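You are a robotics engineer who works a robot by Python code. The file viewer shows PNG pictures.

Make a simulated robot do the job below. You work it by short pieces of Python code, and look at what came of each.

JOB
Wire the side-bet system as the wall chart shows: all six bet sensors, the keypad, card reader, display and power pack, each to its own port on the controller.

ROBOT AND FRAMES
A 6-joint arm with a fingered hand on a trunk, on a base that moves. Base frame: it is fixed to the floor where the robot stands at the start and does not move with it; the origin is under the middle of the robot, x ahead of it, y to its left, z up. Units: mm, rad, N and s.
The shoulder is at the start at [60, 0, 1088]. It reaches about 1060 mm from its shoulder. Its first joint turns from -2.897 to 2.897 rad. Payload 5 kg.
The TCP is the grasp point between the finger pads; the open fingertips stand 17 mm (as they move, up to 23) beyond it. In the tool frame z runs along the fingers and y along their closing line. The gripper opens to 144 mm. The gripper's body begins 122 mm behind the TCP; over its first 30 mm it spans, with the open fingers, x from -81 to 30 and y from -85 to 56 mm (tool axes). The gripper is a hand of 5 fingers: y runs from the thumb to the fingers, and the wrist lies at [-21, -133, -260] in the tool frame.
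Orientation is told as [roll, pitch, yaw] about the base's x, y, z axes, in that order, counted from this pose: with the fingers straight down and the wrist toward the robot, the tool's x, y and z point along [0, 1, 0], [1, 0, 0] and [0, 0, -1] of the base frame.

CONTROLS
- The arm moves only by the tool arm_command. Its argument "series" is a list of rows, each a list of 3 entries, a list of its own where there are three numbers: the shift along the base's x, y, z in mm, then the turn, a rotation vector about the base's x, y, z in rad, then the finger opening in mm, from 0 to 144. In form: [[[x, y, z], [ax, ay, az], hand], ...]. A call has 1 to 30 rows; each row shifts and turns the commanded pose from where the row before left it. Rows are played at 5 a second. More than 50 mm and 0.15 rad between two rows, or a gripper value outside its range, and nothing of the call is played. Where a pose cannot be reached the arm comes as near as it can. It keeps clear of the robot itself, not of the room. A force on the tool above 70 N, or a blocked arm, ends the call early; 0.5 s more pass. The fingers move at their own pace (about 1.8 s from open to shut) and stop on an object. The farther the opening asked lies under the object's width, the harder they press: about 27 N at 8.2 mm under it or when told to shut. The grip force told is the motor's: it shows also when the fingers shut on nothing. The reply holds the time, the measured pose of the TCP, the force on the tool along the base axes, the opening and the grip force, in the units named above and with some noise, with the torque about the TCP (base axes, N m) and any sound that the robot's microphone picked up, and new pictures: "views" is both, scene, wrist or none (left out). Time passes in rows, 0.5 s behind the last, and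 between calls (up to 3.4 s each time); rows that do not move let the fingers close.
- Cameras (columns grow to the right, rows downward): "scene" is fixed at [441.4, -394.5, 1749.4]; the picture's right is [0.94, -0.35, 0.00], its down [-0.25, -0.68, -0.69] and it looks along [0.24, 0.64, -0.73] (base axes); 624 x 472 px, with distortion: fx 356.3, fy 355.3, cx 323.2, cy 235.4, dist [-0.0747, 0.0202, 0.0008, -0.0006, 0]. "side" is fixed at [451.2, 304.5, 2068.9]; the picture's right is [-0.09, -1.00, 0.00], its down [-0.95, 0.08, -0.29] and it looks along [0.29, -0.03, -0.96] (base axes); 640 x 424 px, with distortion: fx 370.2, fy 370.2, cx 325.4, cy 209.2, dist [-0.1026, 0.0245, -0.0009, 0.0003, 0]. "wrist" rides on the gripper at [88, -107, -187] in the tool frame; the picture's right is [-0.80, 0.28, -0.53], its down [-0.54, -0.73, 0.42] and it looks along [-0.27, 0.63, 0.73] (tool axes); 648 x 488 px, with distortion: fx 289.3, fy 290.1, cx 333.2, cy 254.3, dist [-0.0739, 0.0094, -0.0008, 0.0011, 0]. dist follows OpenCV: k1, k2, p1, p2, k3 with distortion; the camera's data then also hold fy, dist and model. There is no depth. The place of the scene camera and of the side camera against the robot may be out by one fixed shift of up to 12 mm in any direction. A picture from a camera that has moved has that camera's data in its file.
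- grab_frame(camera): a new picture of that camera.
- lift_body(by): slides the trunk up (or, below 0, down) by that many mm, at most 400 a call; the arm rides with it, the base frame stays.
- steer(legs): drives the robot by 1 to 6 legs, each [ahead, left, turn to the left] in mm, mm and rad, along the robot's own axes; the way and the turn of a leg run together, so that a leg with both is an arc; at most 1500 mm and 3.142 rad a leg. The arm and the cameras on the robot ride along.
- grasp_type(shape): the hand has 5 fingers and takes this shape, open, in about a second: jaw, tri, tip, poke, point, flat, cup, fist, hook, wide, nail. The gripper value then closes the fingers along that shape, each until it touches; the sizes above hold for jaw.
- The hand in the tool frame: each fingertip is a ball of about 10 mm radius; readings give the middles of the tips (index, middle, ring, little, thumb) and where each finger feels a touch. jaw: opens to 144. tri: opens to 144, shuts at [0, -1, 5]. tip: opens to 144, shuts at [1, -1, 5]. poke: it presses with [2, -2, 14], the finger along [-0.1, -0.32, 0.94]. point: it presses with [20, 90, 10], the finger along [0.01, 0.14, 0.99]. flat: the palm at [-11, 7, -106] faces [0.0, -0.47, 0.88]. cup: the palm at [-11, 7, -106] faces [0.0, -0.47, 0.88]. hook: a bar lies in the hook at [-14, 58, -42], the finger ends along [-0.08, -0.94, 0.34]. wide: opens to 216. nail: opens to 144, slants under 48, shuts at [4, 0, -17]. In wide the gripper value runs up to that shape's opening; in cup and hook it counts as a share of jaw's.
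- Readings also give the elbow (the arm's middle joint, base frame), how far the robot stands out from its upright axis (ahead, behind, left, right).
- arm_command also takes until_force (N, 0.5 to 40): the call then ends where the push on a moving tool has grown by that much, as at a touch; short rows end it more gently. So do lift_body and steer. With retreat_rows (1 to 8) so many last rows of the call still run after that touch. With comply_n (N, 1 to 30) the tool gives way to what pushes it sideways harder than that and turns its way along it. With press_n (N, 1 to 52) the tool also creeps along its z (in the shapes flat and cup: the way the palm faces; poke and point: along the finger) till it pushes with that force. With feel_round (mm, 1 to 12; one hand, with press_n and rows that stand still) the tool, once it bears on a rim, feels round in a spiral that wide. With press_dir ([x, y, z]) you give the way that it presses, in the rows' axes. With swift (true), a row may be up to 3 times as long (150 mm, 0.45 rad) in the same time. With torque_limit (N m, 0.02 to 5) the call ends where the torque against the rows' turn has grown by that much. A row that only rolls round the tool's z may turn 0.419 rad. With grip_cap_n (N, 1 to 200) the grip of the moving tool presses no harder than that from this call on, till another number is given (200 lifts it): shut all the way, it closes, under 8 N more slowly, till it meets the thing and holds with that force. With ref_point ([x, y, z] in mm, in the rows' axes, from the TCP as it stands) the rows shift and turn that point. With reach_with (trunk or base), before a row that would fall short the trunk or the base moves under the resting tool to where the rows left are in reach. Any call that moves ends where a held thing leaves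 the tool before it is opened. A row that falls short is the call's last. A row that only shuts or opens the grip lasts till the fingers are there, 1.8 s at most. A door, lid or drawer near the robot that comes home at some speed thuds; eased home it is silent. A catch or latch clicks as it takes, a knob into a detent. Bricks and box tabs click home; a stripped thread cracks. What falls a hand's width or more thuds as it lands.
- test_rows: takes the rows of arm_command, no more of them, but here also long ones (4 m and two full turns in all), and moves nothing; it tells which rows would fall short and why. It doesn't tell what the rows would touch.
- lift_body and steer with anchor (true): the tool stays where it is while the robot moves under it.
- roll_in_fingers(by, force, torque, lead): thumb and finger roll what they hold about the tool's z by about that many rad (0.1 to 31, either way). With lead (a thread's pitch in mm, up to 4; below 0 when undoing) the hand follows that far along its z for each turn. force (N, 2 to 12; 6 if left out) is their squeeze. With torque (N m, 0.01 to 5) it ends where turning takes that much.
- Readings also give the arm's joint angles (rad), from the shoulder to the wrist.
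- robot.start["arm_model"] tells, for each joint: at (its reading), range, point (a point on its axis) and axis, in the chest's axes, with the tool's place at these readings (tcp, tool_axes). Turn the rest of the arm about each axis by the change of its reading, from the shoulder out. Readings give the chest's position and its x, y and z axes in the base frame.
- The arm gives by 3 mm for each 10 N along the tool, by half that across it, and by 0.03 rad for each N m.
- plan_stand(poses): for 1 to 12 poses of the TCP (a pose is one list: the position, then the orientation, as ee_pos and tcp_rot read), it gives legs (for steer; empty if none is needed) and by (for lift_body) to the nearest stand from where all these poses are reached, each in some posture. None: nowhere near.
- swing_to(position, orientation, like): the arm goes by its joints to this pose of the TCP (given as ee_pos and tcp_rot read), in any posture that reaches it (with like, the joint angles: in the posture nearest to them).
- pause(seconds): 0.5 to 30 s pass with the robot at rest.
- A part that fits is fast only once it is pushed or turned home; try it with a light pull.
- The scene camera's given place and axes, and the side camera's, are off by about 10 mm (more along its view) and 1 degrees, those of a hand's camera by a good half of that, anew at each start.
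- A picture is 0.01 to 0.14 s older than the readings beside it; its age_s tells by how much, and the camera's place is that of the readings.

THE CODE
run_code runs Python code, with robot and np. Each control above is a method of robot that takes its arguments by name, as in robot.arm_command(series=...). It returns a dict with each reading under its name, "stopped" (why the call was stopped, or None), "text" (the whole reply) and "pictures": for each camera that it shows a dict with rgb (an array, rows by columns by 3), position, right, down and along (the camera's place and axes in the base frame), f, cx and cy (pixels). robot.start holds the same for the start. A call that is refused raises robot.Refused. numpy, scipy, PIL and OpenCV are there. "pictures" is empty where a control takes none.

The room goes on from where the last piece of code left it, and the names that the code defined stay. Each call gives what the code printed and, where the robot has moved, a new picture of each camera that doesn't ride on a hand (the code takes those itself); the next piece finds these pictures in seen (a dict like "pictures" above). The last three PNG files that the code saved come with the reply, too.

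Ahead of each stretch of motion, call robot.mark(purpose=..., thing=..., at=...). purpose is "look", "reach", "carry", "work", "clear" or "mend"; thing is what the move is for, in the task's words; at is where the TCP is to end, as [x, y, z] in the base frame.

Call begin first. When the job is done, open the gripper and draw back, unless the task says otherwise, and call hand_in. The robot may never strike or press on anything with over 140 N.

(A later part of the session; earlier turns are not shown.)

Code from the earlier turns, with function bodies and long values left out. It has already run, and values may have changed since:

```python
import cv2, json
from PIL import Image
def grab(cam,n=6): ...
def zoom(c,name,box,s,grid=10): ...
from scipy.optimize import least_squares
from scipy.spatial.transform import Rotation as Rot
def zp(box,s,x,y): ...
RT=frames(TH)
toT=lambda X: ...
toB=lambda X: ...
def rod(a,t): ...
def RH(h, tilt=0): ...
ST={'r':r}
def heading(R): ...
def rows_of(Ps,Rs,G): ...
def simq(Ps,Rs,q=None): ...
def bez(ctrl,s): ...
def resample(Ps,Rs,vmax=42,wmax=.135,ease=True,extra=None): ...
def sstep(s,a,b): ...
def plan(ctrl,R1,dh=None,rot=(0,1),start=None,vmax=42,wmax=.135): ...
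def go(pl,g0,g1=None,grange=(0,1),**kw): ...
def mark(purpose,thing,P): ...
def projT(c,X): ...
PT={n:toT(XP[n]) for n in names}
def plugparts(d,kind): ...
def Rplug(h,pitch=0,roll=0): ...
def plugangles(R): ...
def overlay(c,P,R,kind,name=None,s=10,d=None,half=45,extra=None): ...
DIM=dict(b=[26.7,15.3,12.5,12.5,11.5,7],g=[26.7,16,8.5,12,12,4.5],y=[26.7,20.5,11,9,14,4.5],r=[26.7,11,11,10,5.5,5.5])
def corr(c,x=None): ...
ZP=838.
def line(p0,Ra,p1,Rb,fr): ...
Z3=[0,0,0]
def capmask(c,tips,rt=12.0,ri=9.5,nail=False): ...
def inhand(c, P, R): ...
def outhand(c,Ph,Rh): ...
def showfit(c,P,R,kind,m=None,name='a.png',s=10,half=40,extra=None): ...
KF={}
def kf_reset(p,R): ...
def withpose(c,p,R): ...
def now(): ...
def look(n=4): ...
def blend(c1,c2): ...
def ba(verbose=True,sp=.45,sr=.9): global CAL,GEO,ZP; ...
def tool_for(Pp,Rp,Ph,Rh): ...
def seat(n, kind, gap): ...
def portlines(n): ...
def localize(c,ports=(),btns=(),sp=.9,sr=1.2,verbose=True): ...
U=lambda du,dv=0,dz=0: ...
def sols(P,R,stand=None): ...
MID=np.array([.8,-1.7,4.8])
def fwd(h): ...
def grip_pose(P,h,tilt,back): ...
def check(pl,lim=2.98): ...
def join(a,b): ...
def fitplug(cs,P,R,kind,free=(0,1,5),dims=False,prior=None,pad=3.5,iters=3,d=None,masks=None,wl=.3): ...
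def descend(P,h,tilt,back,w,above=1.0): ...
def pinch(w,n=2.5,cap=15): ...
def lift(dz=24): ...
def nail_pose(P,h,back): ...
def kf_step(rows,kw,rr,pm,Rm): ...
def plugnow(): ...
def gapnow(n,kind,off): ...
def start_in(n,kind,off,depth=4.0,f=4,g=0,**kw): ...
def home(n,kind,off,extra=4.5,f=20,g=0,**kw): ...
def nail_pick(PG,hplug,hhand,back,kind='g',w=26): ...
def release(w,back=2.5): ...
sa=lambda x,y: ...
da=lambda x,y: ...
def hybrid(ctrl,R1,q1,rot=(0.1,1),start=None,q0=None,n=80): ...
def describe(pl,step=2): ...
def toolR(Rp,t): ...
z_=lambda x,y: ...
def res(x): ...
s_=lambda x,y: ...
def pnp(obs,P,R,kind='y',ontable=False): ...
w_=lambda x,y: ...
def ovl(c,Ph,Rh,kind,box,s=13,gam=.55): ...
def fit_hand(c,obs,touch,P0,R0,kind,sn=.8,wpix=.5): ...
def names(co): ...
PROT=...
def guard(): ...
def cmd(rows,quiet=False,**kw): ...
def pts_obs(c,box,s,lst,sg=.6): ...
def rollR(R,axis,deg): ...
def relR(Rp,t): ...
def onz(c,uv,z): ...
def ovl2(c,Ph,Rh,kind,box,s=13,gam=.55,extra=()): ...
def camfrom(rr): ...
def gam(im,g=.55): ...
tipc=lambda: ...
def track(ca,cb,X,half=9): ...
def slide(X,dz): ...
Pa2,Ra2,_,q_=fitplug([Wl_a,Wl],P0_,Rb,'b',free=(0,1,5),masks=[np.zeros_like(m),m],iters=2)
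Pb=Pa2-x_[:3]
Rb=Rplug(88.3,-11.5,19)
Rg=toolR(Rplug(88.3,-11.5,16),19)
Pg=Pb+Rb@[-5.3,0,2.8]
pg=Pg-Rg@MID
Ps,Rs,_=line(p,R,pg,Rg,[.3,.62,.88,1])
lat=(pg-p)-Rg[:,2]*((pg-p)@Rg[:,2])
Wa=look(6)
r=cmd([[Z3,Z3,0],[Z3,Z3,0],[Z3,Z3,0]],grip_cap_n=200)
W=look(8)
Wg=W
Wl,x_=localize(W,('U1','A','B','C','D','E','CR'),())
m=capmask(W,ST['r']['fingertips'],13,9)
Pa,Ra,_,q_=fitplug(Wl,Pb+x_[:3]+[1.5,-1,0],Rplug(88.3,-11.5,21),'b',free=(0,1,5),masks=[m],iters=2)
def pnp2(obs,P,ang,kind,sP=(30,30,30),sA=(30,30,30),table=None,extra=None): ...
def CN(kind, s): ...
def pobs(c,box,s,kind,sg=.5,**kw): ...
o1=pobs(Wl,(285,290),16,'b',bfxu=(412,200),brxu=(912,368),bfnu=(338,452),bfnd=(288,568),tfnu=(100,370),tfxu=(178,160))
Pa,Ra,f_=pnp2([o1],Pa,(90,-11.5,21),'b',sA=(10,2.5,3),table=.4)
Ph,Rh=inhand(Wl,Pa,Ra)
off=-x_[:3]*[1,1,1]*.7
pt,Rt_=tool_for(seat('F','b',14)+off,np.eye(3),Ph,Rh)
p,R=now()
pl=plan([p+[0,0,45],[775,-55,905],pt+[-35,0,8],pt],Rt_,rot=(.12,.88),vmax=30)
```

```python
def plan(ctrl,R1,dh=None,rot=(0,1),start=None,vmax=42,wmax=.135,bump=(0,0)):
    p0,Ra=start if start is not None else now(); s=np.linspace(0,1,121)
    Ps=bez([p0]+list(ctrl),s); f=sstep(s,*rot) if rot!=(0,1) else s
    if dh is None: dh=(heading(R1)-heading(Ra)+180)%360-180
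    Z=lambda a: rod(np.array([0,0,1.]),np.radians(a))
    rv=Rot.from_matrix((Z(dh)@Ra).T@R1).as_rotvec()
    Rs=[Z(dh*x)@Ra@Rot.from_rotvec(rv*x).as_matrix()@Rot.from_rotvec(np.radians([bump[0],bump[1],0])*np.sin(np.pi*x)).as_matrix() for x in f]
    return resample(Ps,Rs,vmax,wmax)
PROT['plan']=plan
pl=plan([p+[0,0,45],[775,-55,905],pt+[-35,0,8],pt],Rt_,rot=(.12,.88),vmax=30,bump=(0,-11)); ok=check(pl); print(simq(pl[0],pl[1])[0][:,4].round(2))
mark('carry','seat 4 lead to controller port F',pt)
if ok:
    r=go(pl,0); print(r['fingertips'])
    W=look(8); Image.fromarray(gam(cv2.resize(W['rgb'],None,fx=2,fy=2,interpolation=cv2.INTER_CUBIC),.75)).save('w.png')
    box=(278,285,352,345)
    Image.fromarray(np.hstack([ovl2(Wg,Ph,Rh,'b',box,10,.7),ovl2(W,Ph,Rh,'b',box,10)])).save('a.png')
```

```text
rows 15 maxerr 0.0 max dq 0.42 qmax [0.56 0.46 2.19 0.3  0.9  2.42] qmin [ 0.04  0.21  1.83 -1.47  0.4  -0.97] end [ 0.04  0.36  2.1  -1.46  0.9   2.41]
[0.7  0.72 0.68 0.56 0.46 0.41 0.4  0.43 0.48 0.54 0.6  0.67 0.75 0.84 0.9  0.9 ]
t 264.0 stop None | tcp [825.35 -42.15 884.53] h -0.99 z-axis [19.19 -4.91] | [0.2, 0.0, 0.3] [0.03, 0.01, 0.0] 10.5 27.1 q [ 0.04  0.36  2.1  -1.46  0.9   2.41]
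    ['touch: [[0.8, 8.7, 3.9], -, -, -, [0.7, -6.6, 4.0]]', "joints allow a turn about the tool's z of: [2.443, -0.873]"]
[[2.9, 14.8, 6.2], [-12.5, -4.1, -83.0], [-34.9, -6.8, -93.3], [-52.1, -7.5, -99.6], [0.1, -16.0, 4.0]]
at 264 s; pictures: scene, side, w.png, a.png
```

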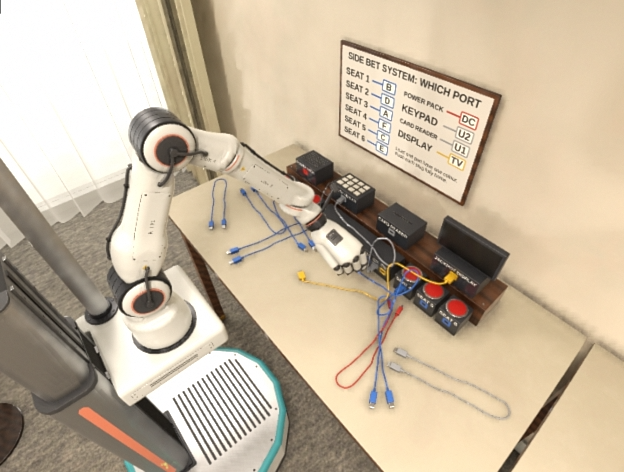

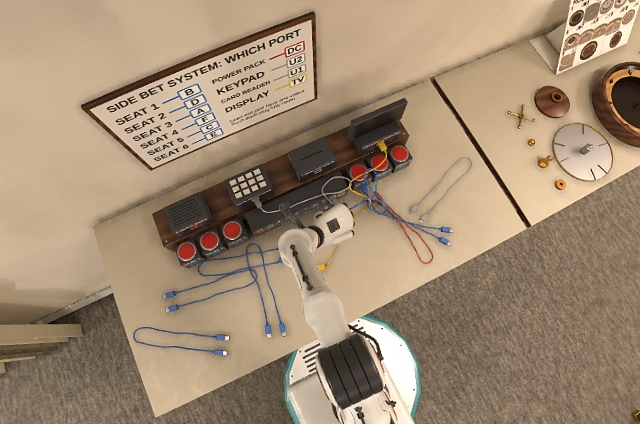

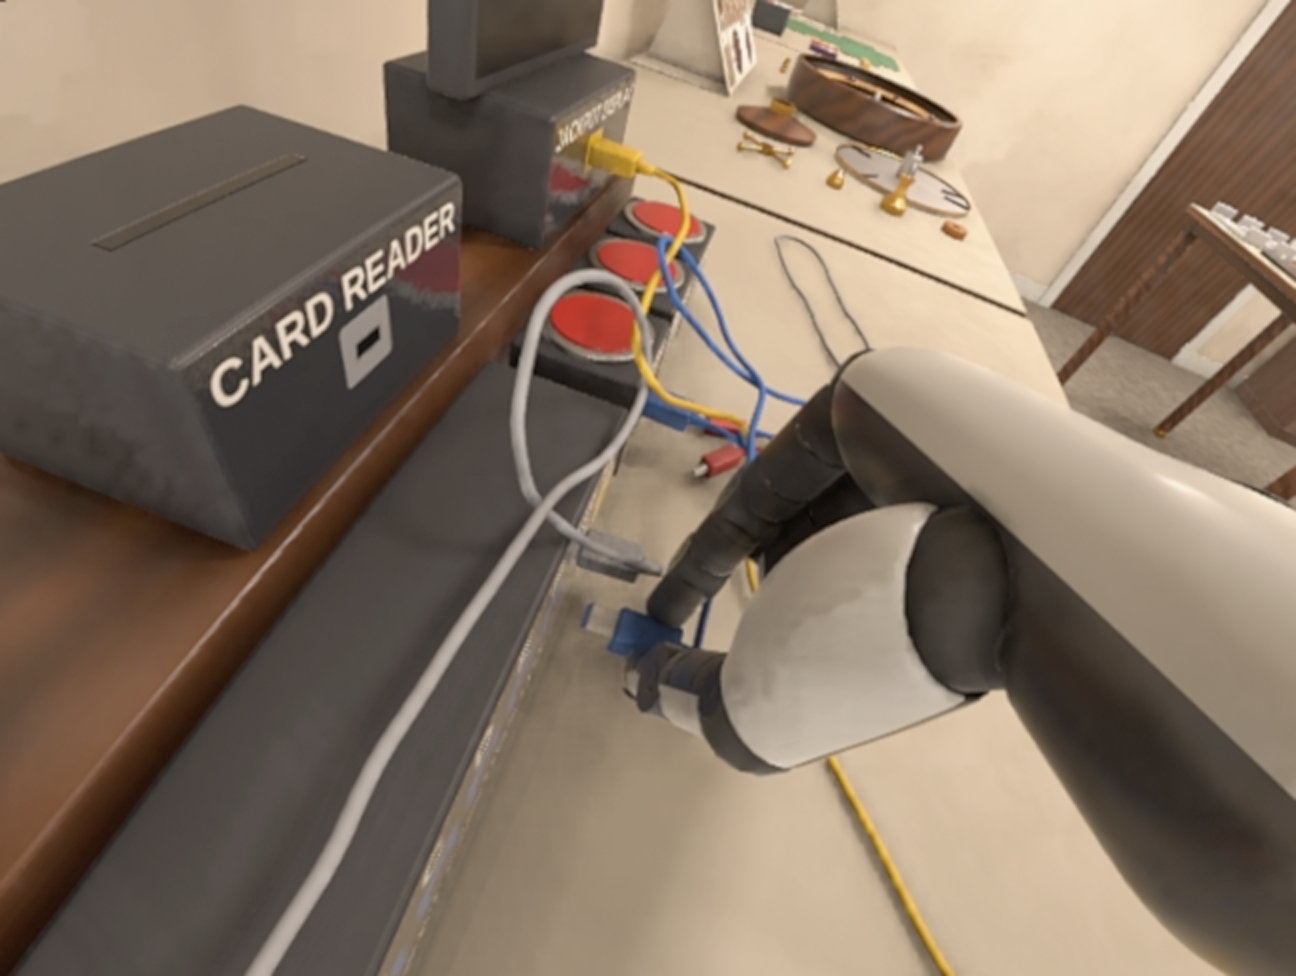

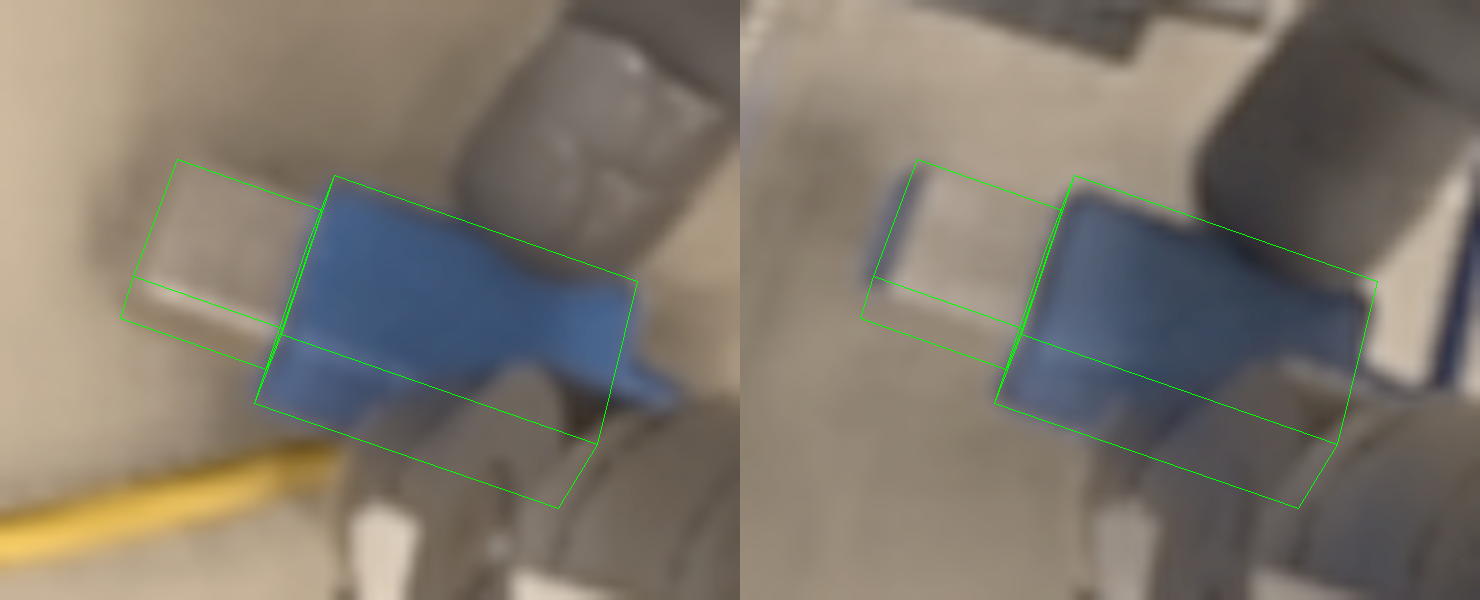

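```python
Wl,x_=localize(W,('CR',),())
Pu=seat('U2','g',-DIM['g'][3]); 
im1=overlay(Wl,Pu,np.eye(3),'g',s=12,half=30,extra=portlines('F'))
Pn,Rn=outhand(Wl,Ph,Rh); m=capmask(W,ST['r']['fingertips'],13,9)
Pa,Ra,_,q_=fitplug(Wl,Pn,Rn,'b',free=(0,1),masks=[m],iters=1); print(Pa-Pn,q_)
Pn0,Rn0=outhand(Wg,Ph,Rh); Pa0,_,_,q_=fitplug(Wg,Pn0,Rn0,'b',free=(0,1),masks=[m],iters=1); print(Rn0.T@(Pa0-Pn0),q_)
im2=overlay(Wl,Pn,Rn,'b',s=12,half=30)
Image.fromarray(np.hstack([im1,im2])).save('a.png'); print(KF['true'][0]-KF['p'])
```

```text
loc [ 0.33 -0.28  0.72  0.02 -0.08 -0.05] {'CR': [-0.0, -0.0]}
[0.32 0.15 0.  ] 1.6678135846486404
[0.26 0.14 0.  ] 1.2057639321598141
[-0.36 -0.24 -0.78]
at 264 s; pictures: a.png
```

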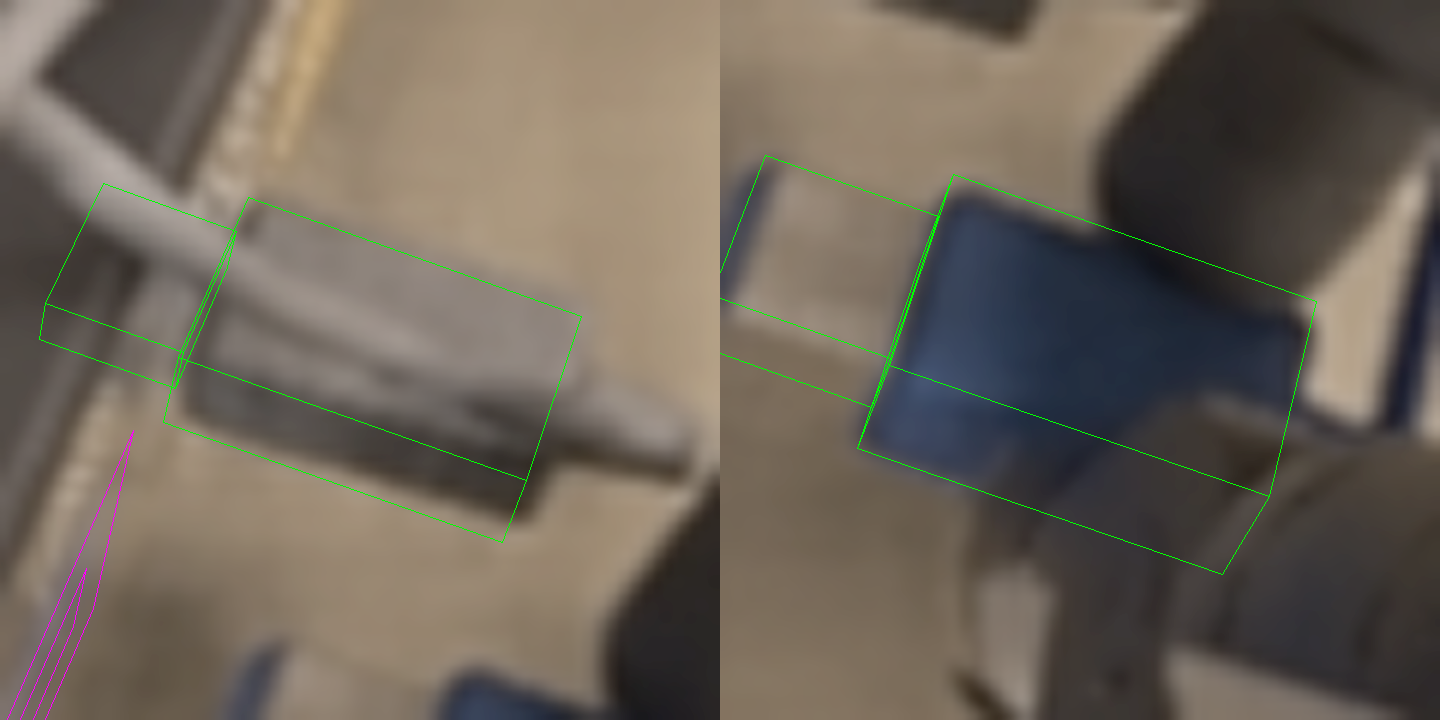

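```python
off=-x_[:3]+[0,-.1,0]
mark('work','seat 4 lead into port F',tool_for(seat('F','b',-12.5)+off,np.eye(3),Ph,Rh)[0])
r=start_in('F','b',off,7,4.5); print(r['fingertips'],toT(r['wrist_force']))
W=look(8); Image.fromarray(ovl2(W,Ph,Rh,'b',(270,262,360,345),12,extra=portlines('F'))).save('a.png')
```

```text
err [13.35  1.25  1.02] [ 0.02 -0.05  0.06]
t 266.4 stop stopped in row 8: the force on the tool changed by as much as was asked; the commanded pose now lies on the row's line, as far along as the tool got | tcp [840.15 -40.49 885.44] h -0.97 z-axis [19.17 -4.88] | [-1.4, -0.5, 1.2] [-0.04, 0.03, -0.01] 10.4 27.1 q [ 0.04  0.39  2.05 -1.44  0.91  2.38]
    ['touch: [[0.5, 9.0, 4.8], -, -, -, [0.0, -7.0, 3.8]]', "joints allow a turn about the tool's z of: [2.443, -0.873]", "stopped in row 8: the force on the tool changed by as much as was asked; the commanded pose now lies on the row's line, as far along as the tool got"]
   tip depth 1.5
[[1.4, 15.9, 5.5], [-12.5, -4.1, -83.0], [-34.9, -6.8, -93.3], [-52.1, -7.5, -99.6], [-1.4, -15.0, 4.4]] [-1.49  0.04  1.2 ]
at 267 s; pictures: scene, side, a.png
```

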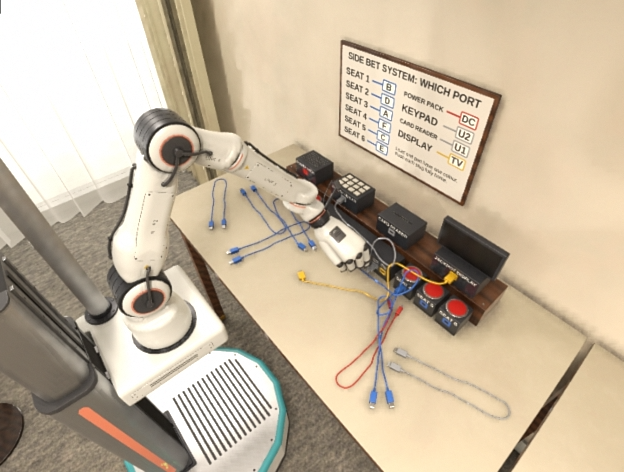

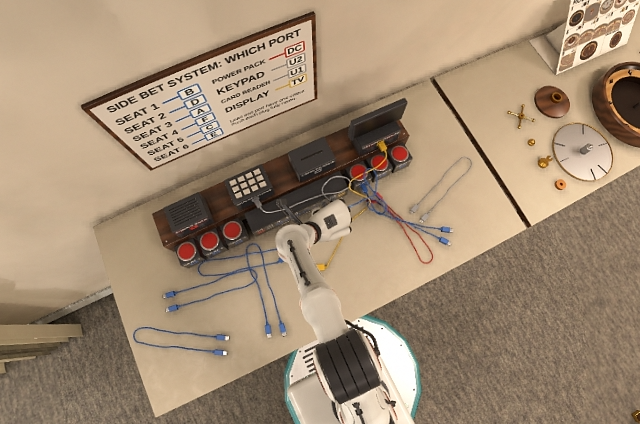

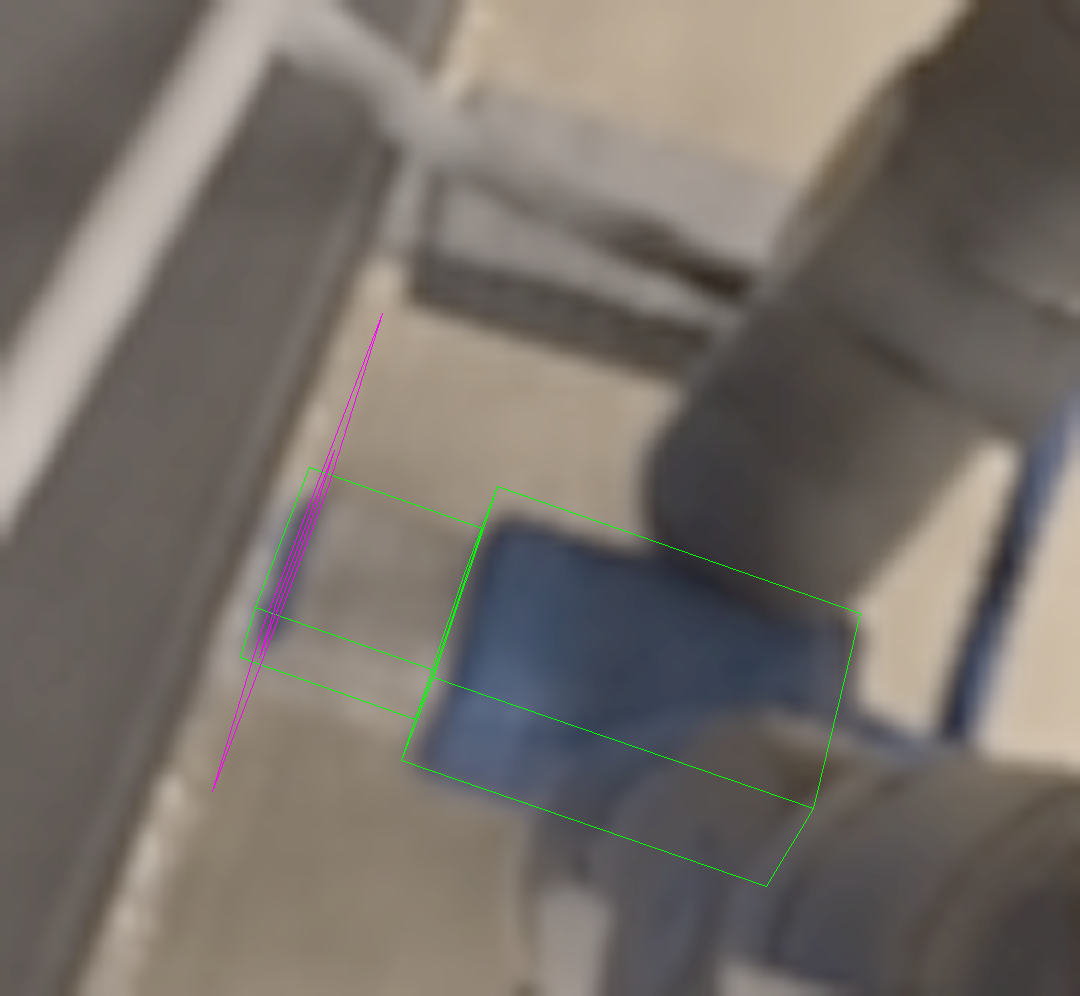

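```python
r=cmd([[Z3,Z3,0]]*4); print(toT(r['mean force']),toT(r['torque']))
W2_=look(16); Wl2,x2=localize(W2_,('CR',),())
box=(272,285,342,345)
Image.fromarray(np.hstack([ovl2(Wl,Ph,Rh,'b',box,11,.8),ovl2(Wl2,Ph,Rh,'b',box,11,.8,extra=portlines('F'))])).save('a.png')
S=corr(grab('scene',12)); D=corr(grab('side',12))
uv=projT(S,PT['F']); zoom(S,'b.png',(int(uv[0])-25,int(uv[1])-20,int(uv[0])+25,int(uv[1])+25),18)
```

```text
t 267.4 stop None | tcp [840.16 -40.25 885.49] h -0.96 z-axis [19.16 -4.87] | [-2.2, -0.2, -0.8] [-0.05, 0.03, -0.03] 10.4 26.7 q [ 0.04  0.39  2.05 -1.44  0.91  2.38]
    ['mean force: [-1.84, -0.76, -0.21]', 'touch: [[1.4, 9.7, 4.0], -, -, -, [0.6, -6.6, 3.5]]', "joints allow a turn about the tool's z of: [2.443, -0.873]"]
[-1.99 -0.05 -0.21] [-0.04  0.05 -0.03]
loc [-0.64 -0.74  0.29  0.07 -0.13 -0.13] {'CR': [0.1, -0.0]}
at 267 s; pictures: scene, side, a.png, b.png
```

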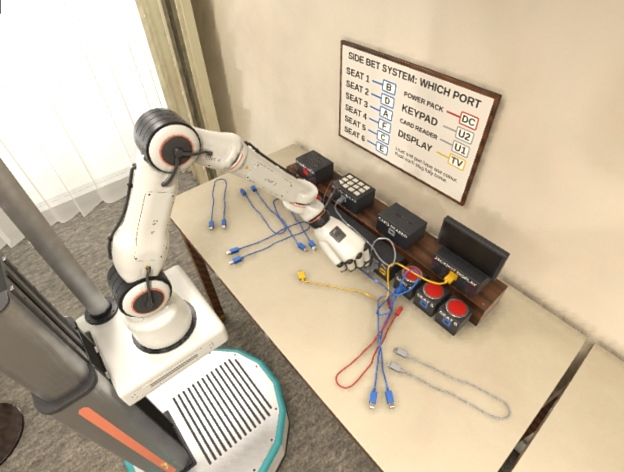

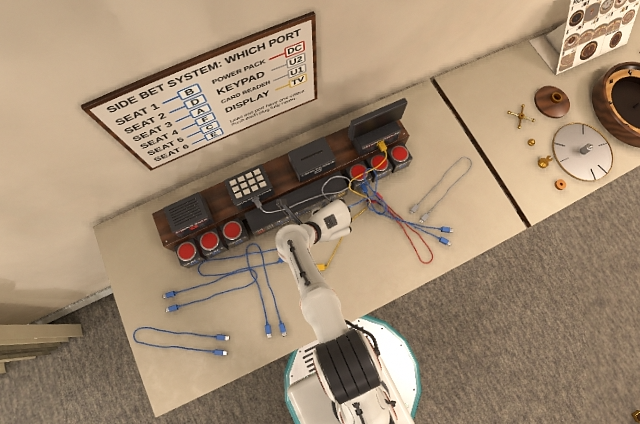

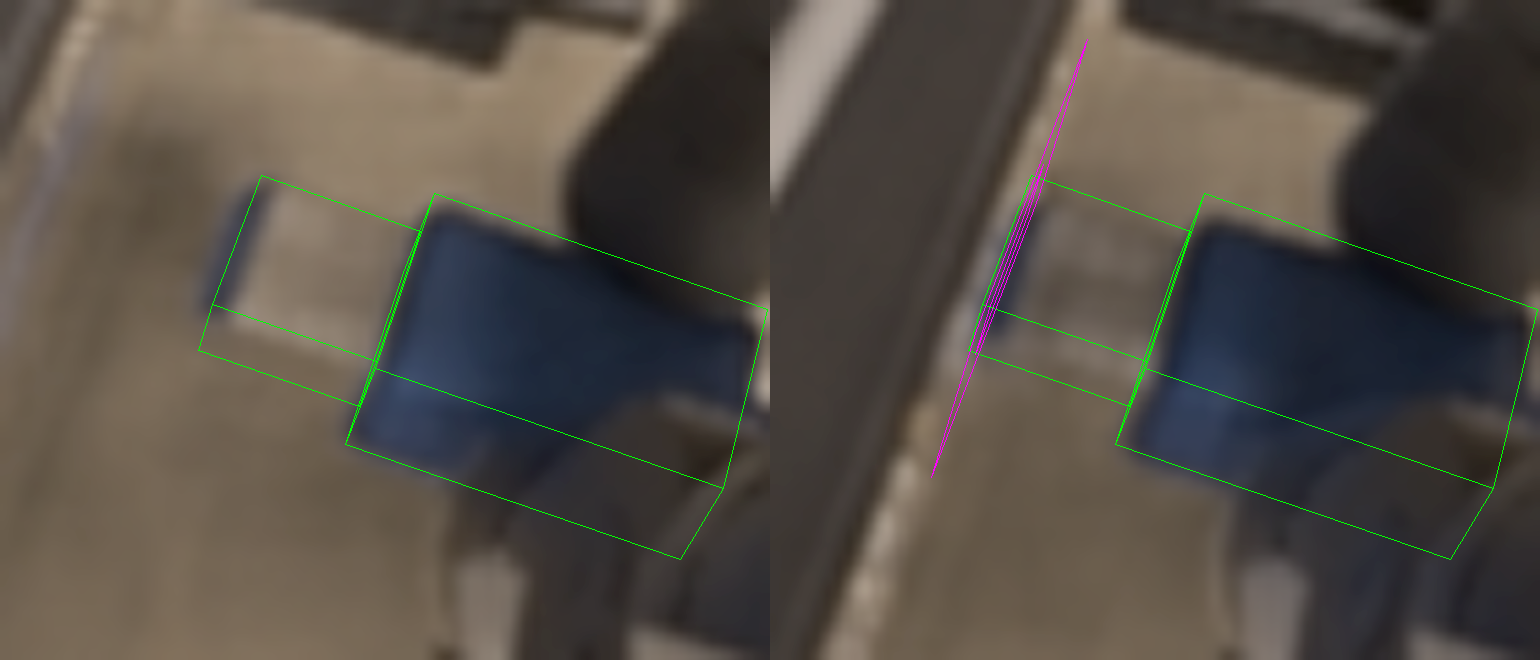

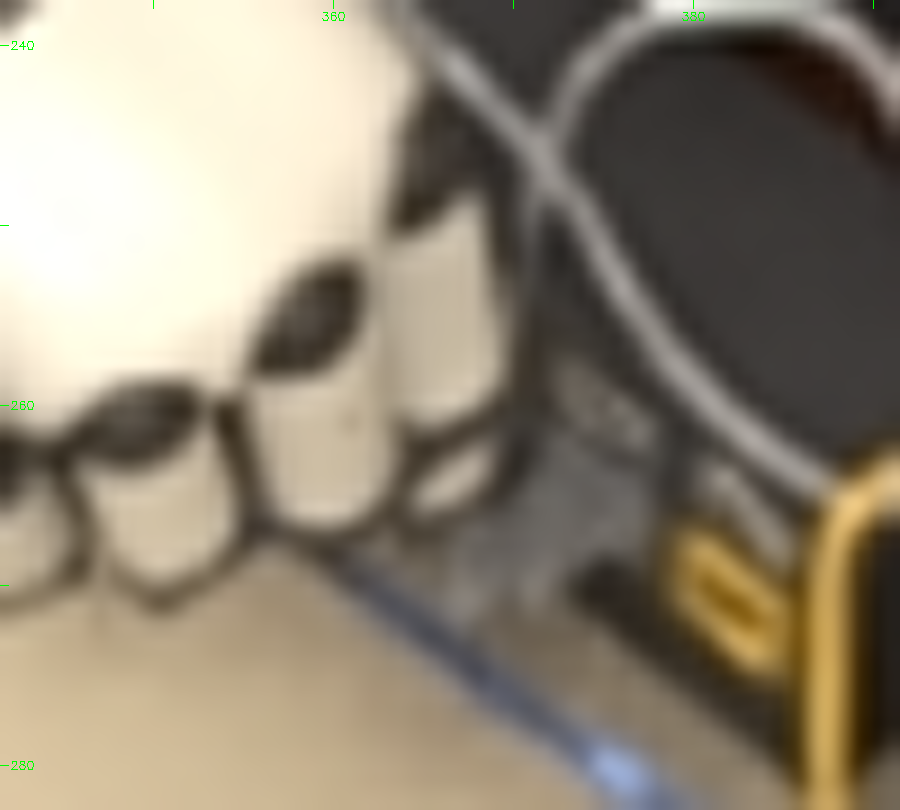

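```python
D=corr(grab('side',24))
uv=projT(D,PT['F']); print(uv); b_=(int(uv[0])-25,int(uv[1])-18,int(uv[0])+25,int(uv[1])+27)
zoom(dict(D,rgb=gam(D['rgb'],.7)),'b.png',b_,18); P_,R_=plugnow(); overlay(D,P_,R_,'b','a.png',s=18,half=22)
```

```text
[323.57 202.09]
at 267 s; pictures: b.png, a.png
```

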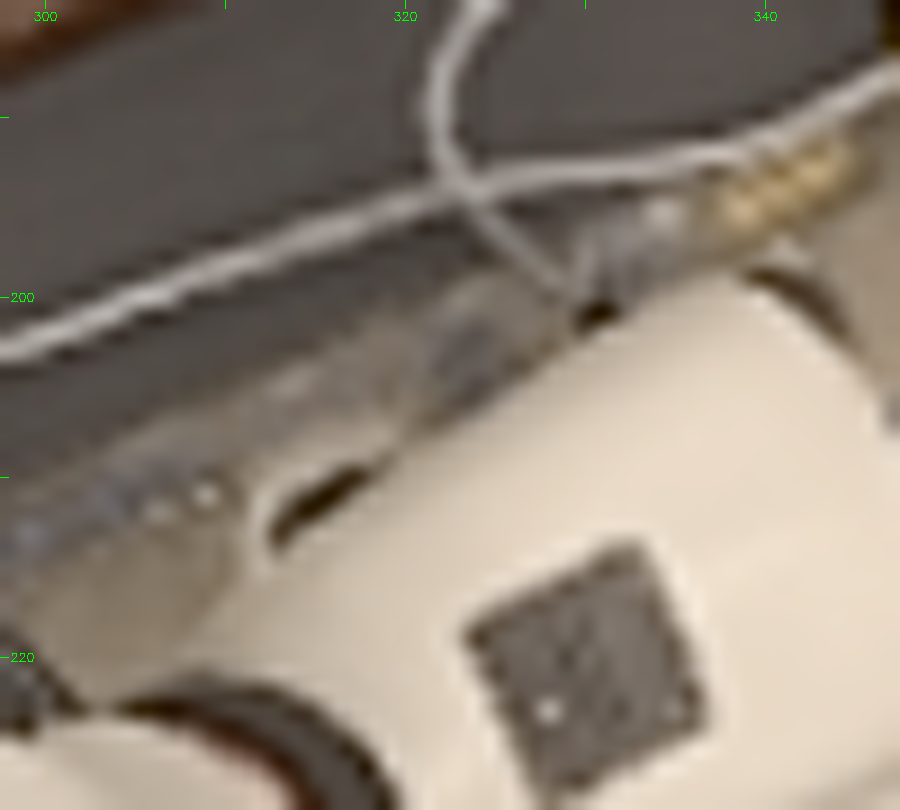

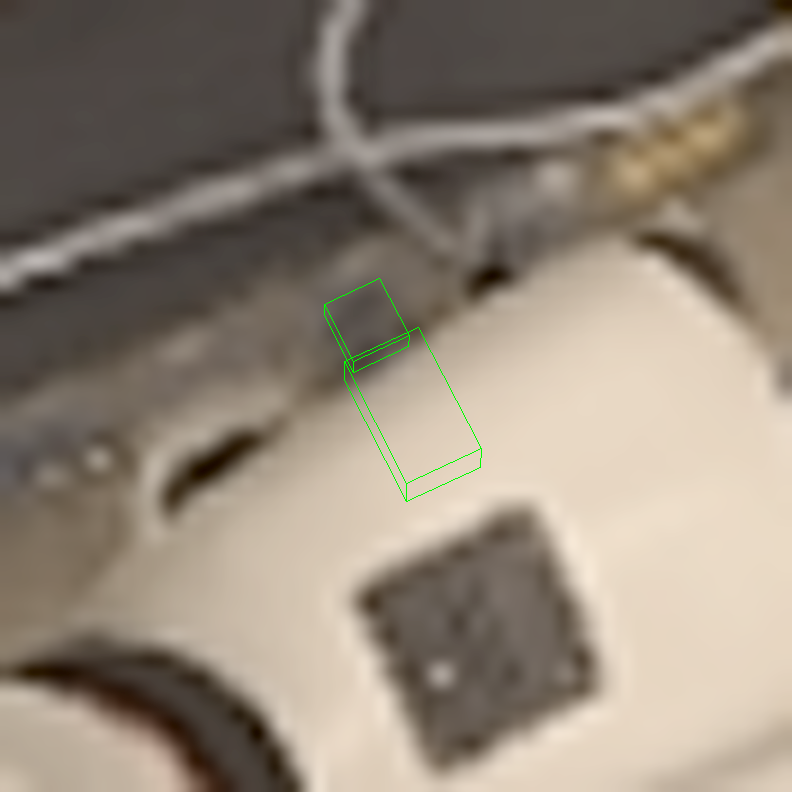

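```python
def tipT(kind): P,R=plugnow(); return P+R@[DIM[kind][0]/2+DIM[kind][3],0,0]
dray=RT@W2_['position']-PT['F']; dray=np.array([0,dray[1]/dray[2],1.]); print(dray)
r=cmd([[U(-3,0,0),Z3,0],[toB(dray*3+[0,-.8,0]).tolist(),Z3,0]]); print(r['fingertips'])
W=look(16); Wl3,x3=localize(W,('CR',),())
Image.fromarray(np.hstack([ovl2(Wl,Ph,Rh,'b',box,11,.8),ovl2(Wl3,Ph,Rh,'b',box,11,.8,extra=portlines('F'))])).save('a.png')
Pn,Rn=outhand(Wl3,Ph,Rh); print('model tip - port',Pn+Rn@[25.65,0,0]-PT['F'])
```

```text
[0.   0.59 1.  ]
t 268.2 stop None | tcp [836.4  -39.45 888.5 ] h -0.95 z-axis [19.16 -4.84] | [0.2, -0.6, -0.1] [0.03, 0.0, 0.0] 10.4 26.7 q [ 0.04  0.37  2.06 -1.44  0.91  2.38]
    ['touch: [[1.9, 8.0, 4.7], -, -, -, [-0.3, -7.5, 4.2]]', "joints allow a turn about the tool's z of: [2.443, -1.047]"]
[[1.7, 15.6, 6.6], [-12.5, -4.1, -83.0], [-34.9, -6.8, -93.3], [-52.1, -7.5, -99.6], [0.4, -14.9, 3.2]]
loc [ 0.25 -0.19  0.41  0.01 -0.04 -0.03] {'CR': [-0.0, -0.0]}
model tip - port [-2.76  1.47  3.41]
at 268 s; pictures: scene, side, a.png
```

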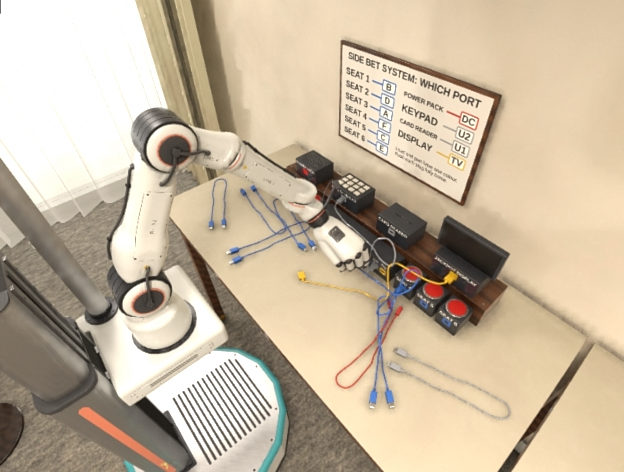

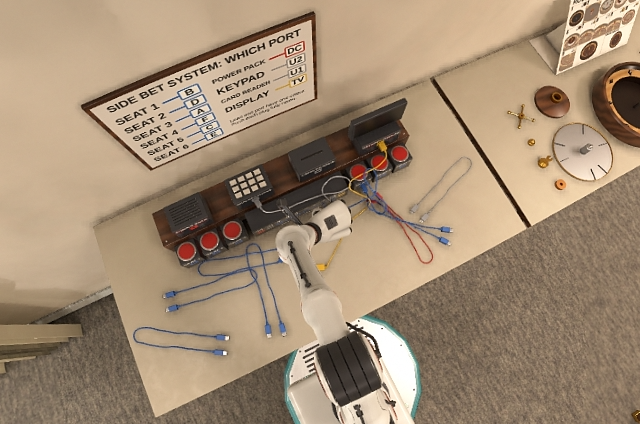

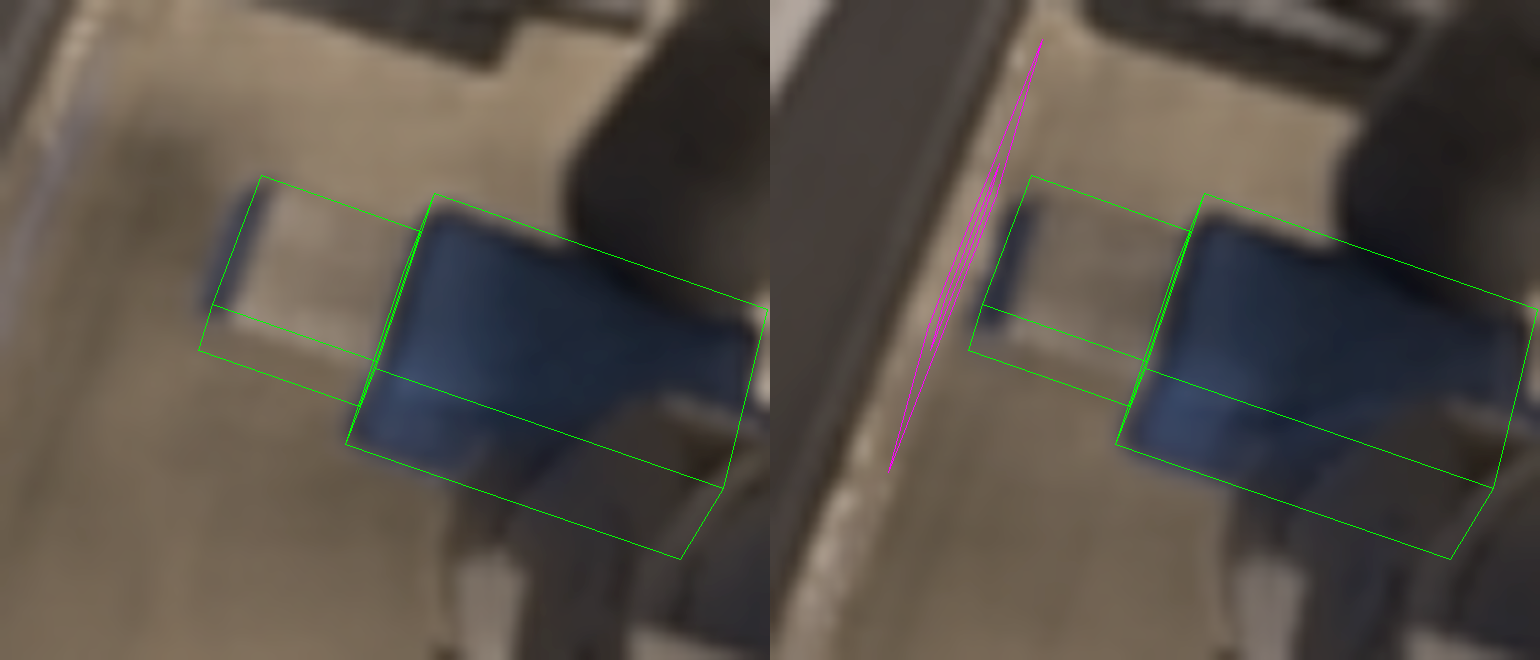

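```python
r=cmd([[U(3,-.8,0),Z3,0],[U(2.7),Z3,0],[Z3,Z3,0],[Z3,Z3,0]]); print(toT(r['mean force']))
p1_=now()[0]
r=cmd([[toB(-dray*.45).tolist(),Z3,0]]*16,until_force=1.7); print(now()[0]-p1_,toT(r['wrist_force']),r['fingertips'])
W=look(16); Wl4,x4=localize(W,('CR',),())
Image.fromarray(np.hstack([ovl2(Wl3,Ph,Rh,'b',box,11,.8),ovl2(Wl4,Ph,Rh,'b',box,11,.8,extra=portlines('F'))])).save('a.png')
Pn,Rn=outhand(Wl4,Ph,Rh); print('model tip - port',Pn+Rn@[25.65,0,0]-PT['F'])
```

```text
t 269.3 stop None | tcp [841.78 -40.28 888.44] h -0.99 z-axis [19.13 -4.84] | [-6.5, -1.9, 1.6] [0.0, 0.01, -0.03] 10.4 27.0 q [ 0.04  0.38  2.05 -1.43  0.92  2.37]
    ['mean force: [-7.13, -1.99, 1.13]', 'touch: [[1.3, 8.9, 5.0], -, -, -, [0.3, -6.6, 4.1]]', "joints allow a turn about the tool's z of: [2.443, -1.047]"]
[-7.37  0.7   1.13]
t 271.5 stop stopped in row 8: the force on the tool changed by as much as was asked; the commanded pose now lies on the row's line, as far along as the tool got | tcp [841.41 -41.94 885.35] h -0.98 z-axis [19.12 -4.83] | [-2.4, -2.2, 1.0] [-0.01, 0.02, -0.02] 10.6 26.7 q [ 0.04  0.39  2.05 -1.44  0.91  2.38]
    ['touch: [[-0.2, 9.2, 5.2], -, -, -, [-1.1, -7.1, 4.2]]', "joints allow a turn about the tool's z of: [2.443, -0.873]", "stopped in row 8: the force on the tool changed by as much as was asked; the commanded pose now lies on the row's line, as far along as the tool got"]
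[-0.36 -1.67 -3.09] [-3.03 -1.19  1.  ] [[2.1, 16.1, 6.3], [-12.5, -4.1, -83.0], [-34.9, -6.8, -93.3], [-52.1, -7.5, -99.6], [-1.7, -14.2, 4.2]]
loc [-0.22 -1.02  0.8   0.07 -0.15 -0.14] {'CR': [0.1, -0.1]}
model tip - port [ 1.58 -1.6   0.92]
at 271 s; pictures: scene, side, a.png
```

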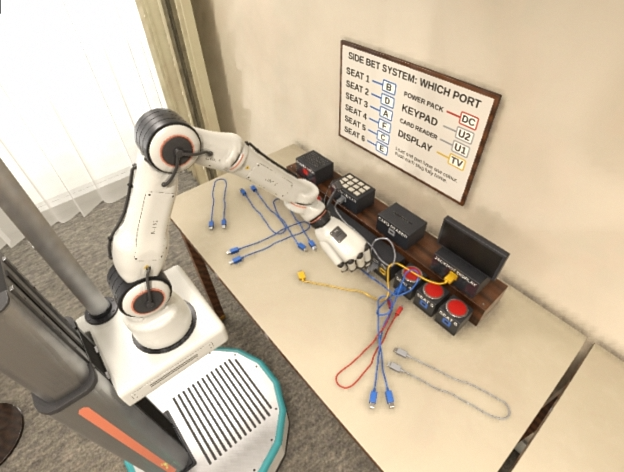

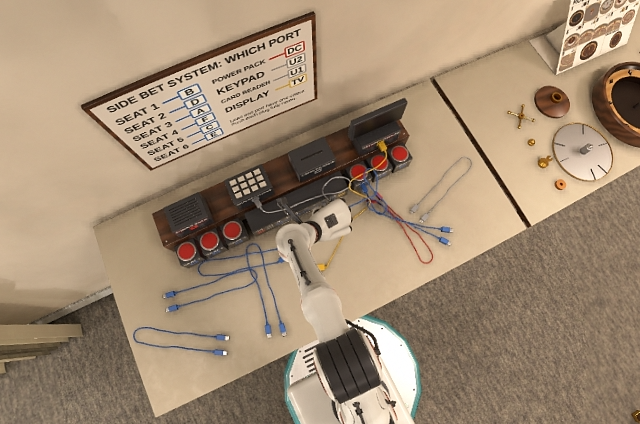

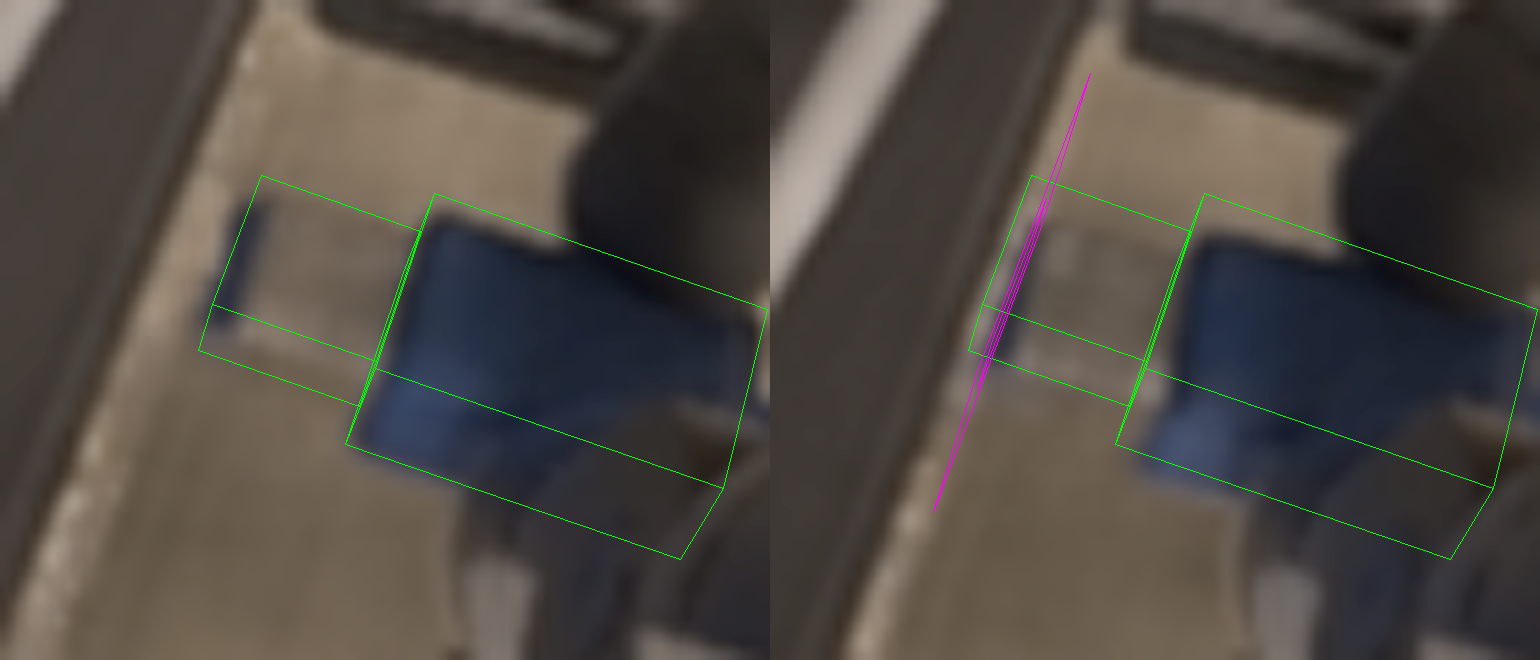

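```python
p,R=now(); tgt=np.array([806,-38,862.]); Rg=RH(-3,21)
mark('mend','seat 4 lead plug, turned in the pinch',tgt-[0,0,4])
pl=plan([p+[-28,2,0],tgt+[0,0,12],tgt],Rg,vmax=16); r=go(pl,0)
r=cmd([[U(0,0,-1.3),Z3,0]]*4,until_force=2)
r=cmd([[U(0,0,.3),Z3,24],[Z3,Z3,24],[Z3,Z3,24]])
W=look(8); Image.fromarray(gam(cv2.resize(W['rgb'],None,fx=2,fy=2,interpolation=cv2.INTER_CUBIC),.75)).save('w.png')
zoom(dict(W,rgb=gam(W['rgb'],.7)),'a.png',(275,280,365,355),12)
```

```text
t 272.8 stop None | tcp [806.17 -37.8  862.41] h -2.97 z-axis [20.52 -1.1 ] | [0.3, 0.0, 0.7] [-0.02, 0.04, -0.04] 10.6 27.2 q [ 0.07  0.34  2.17 -1.47  0.79  2.52]
    ['touch: [[0.2, 9.1, 5.0], -, -, -, [0.3, -6.6, 3.4]]', "joints allow a turn about the tool's z of: [2.618, -0.873]"]
t 274.3 stop stopped in row 4: the force on the tool changed by as much as was asked; the commanded pose now lies on the row's line, as far along as the tool got | tcp [806.29 -37.84 857.73] h -2.94 z-axis [20.52 -1.11] | [-0.5, -0.2, 0.6] [-0.03, 0.0, 0.0] 10.6 27.3 q [ 0.07  0.35  2.17 -1.48  0.78  2.54]
    ['touch: [[0.8, 9.0, 5.2], -, -, -, [0.4, -7.2, 4.2]]', "joints allow a turn about the tool's z of: [2.618, -0.873]", "stopped in row 4: the force on the tool changed by as much as was asked; the commanded pose now lies on the row's line, as far along as the tool got"]
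t 276.2 stop None | tcp [806.35 -37.86 857.93] h -2.91 z-axis [20.53 -1.11] | [0.8, 0.2, 0.1] [0.03, 0.0, 0.01] 25.2 0.0 q [ 0.07  0.35  2.17 -1.48  0.78  2.54]
    ['mean force: [-0.02, -0.05, 0.06]', "joints allow a turn about the tool's z of: [2.618, -0.873]"]
at 276 s; pictures: scene, side, w.png, a.png
```

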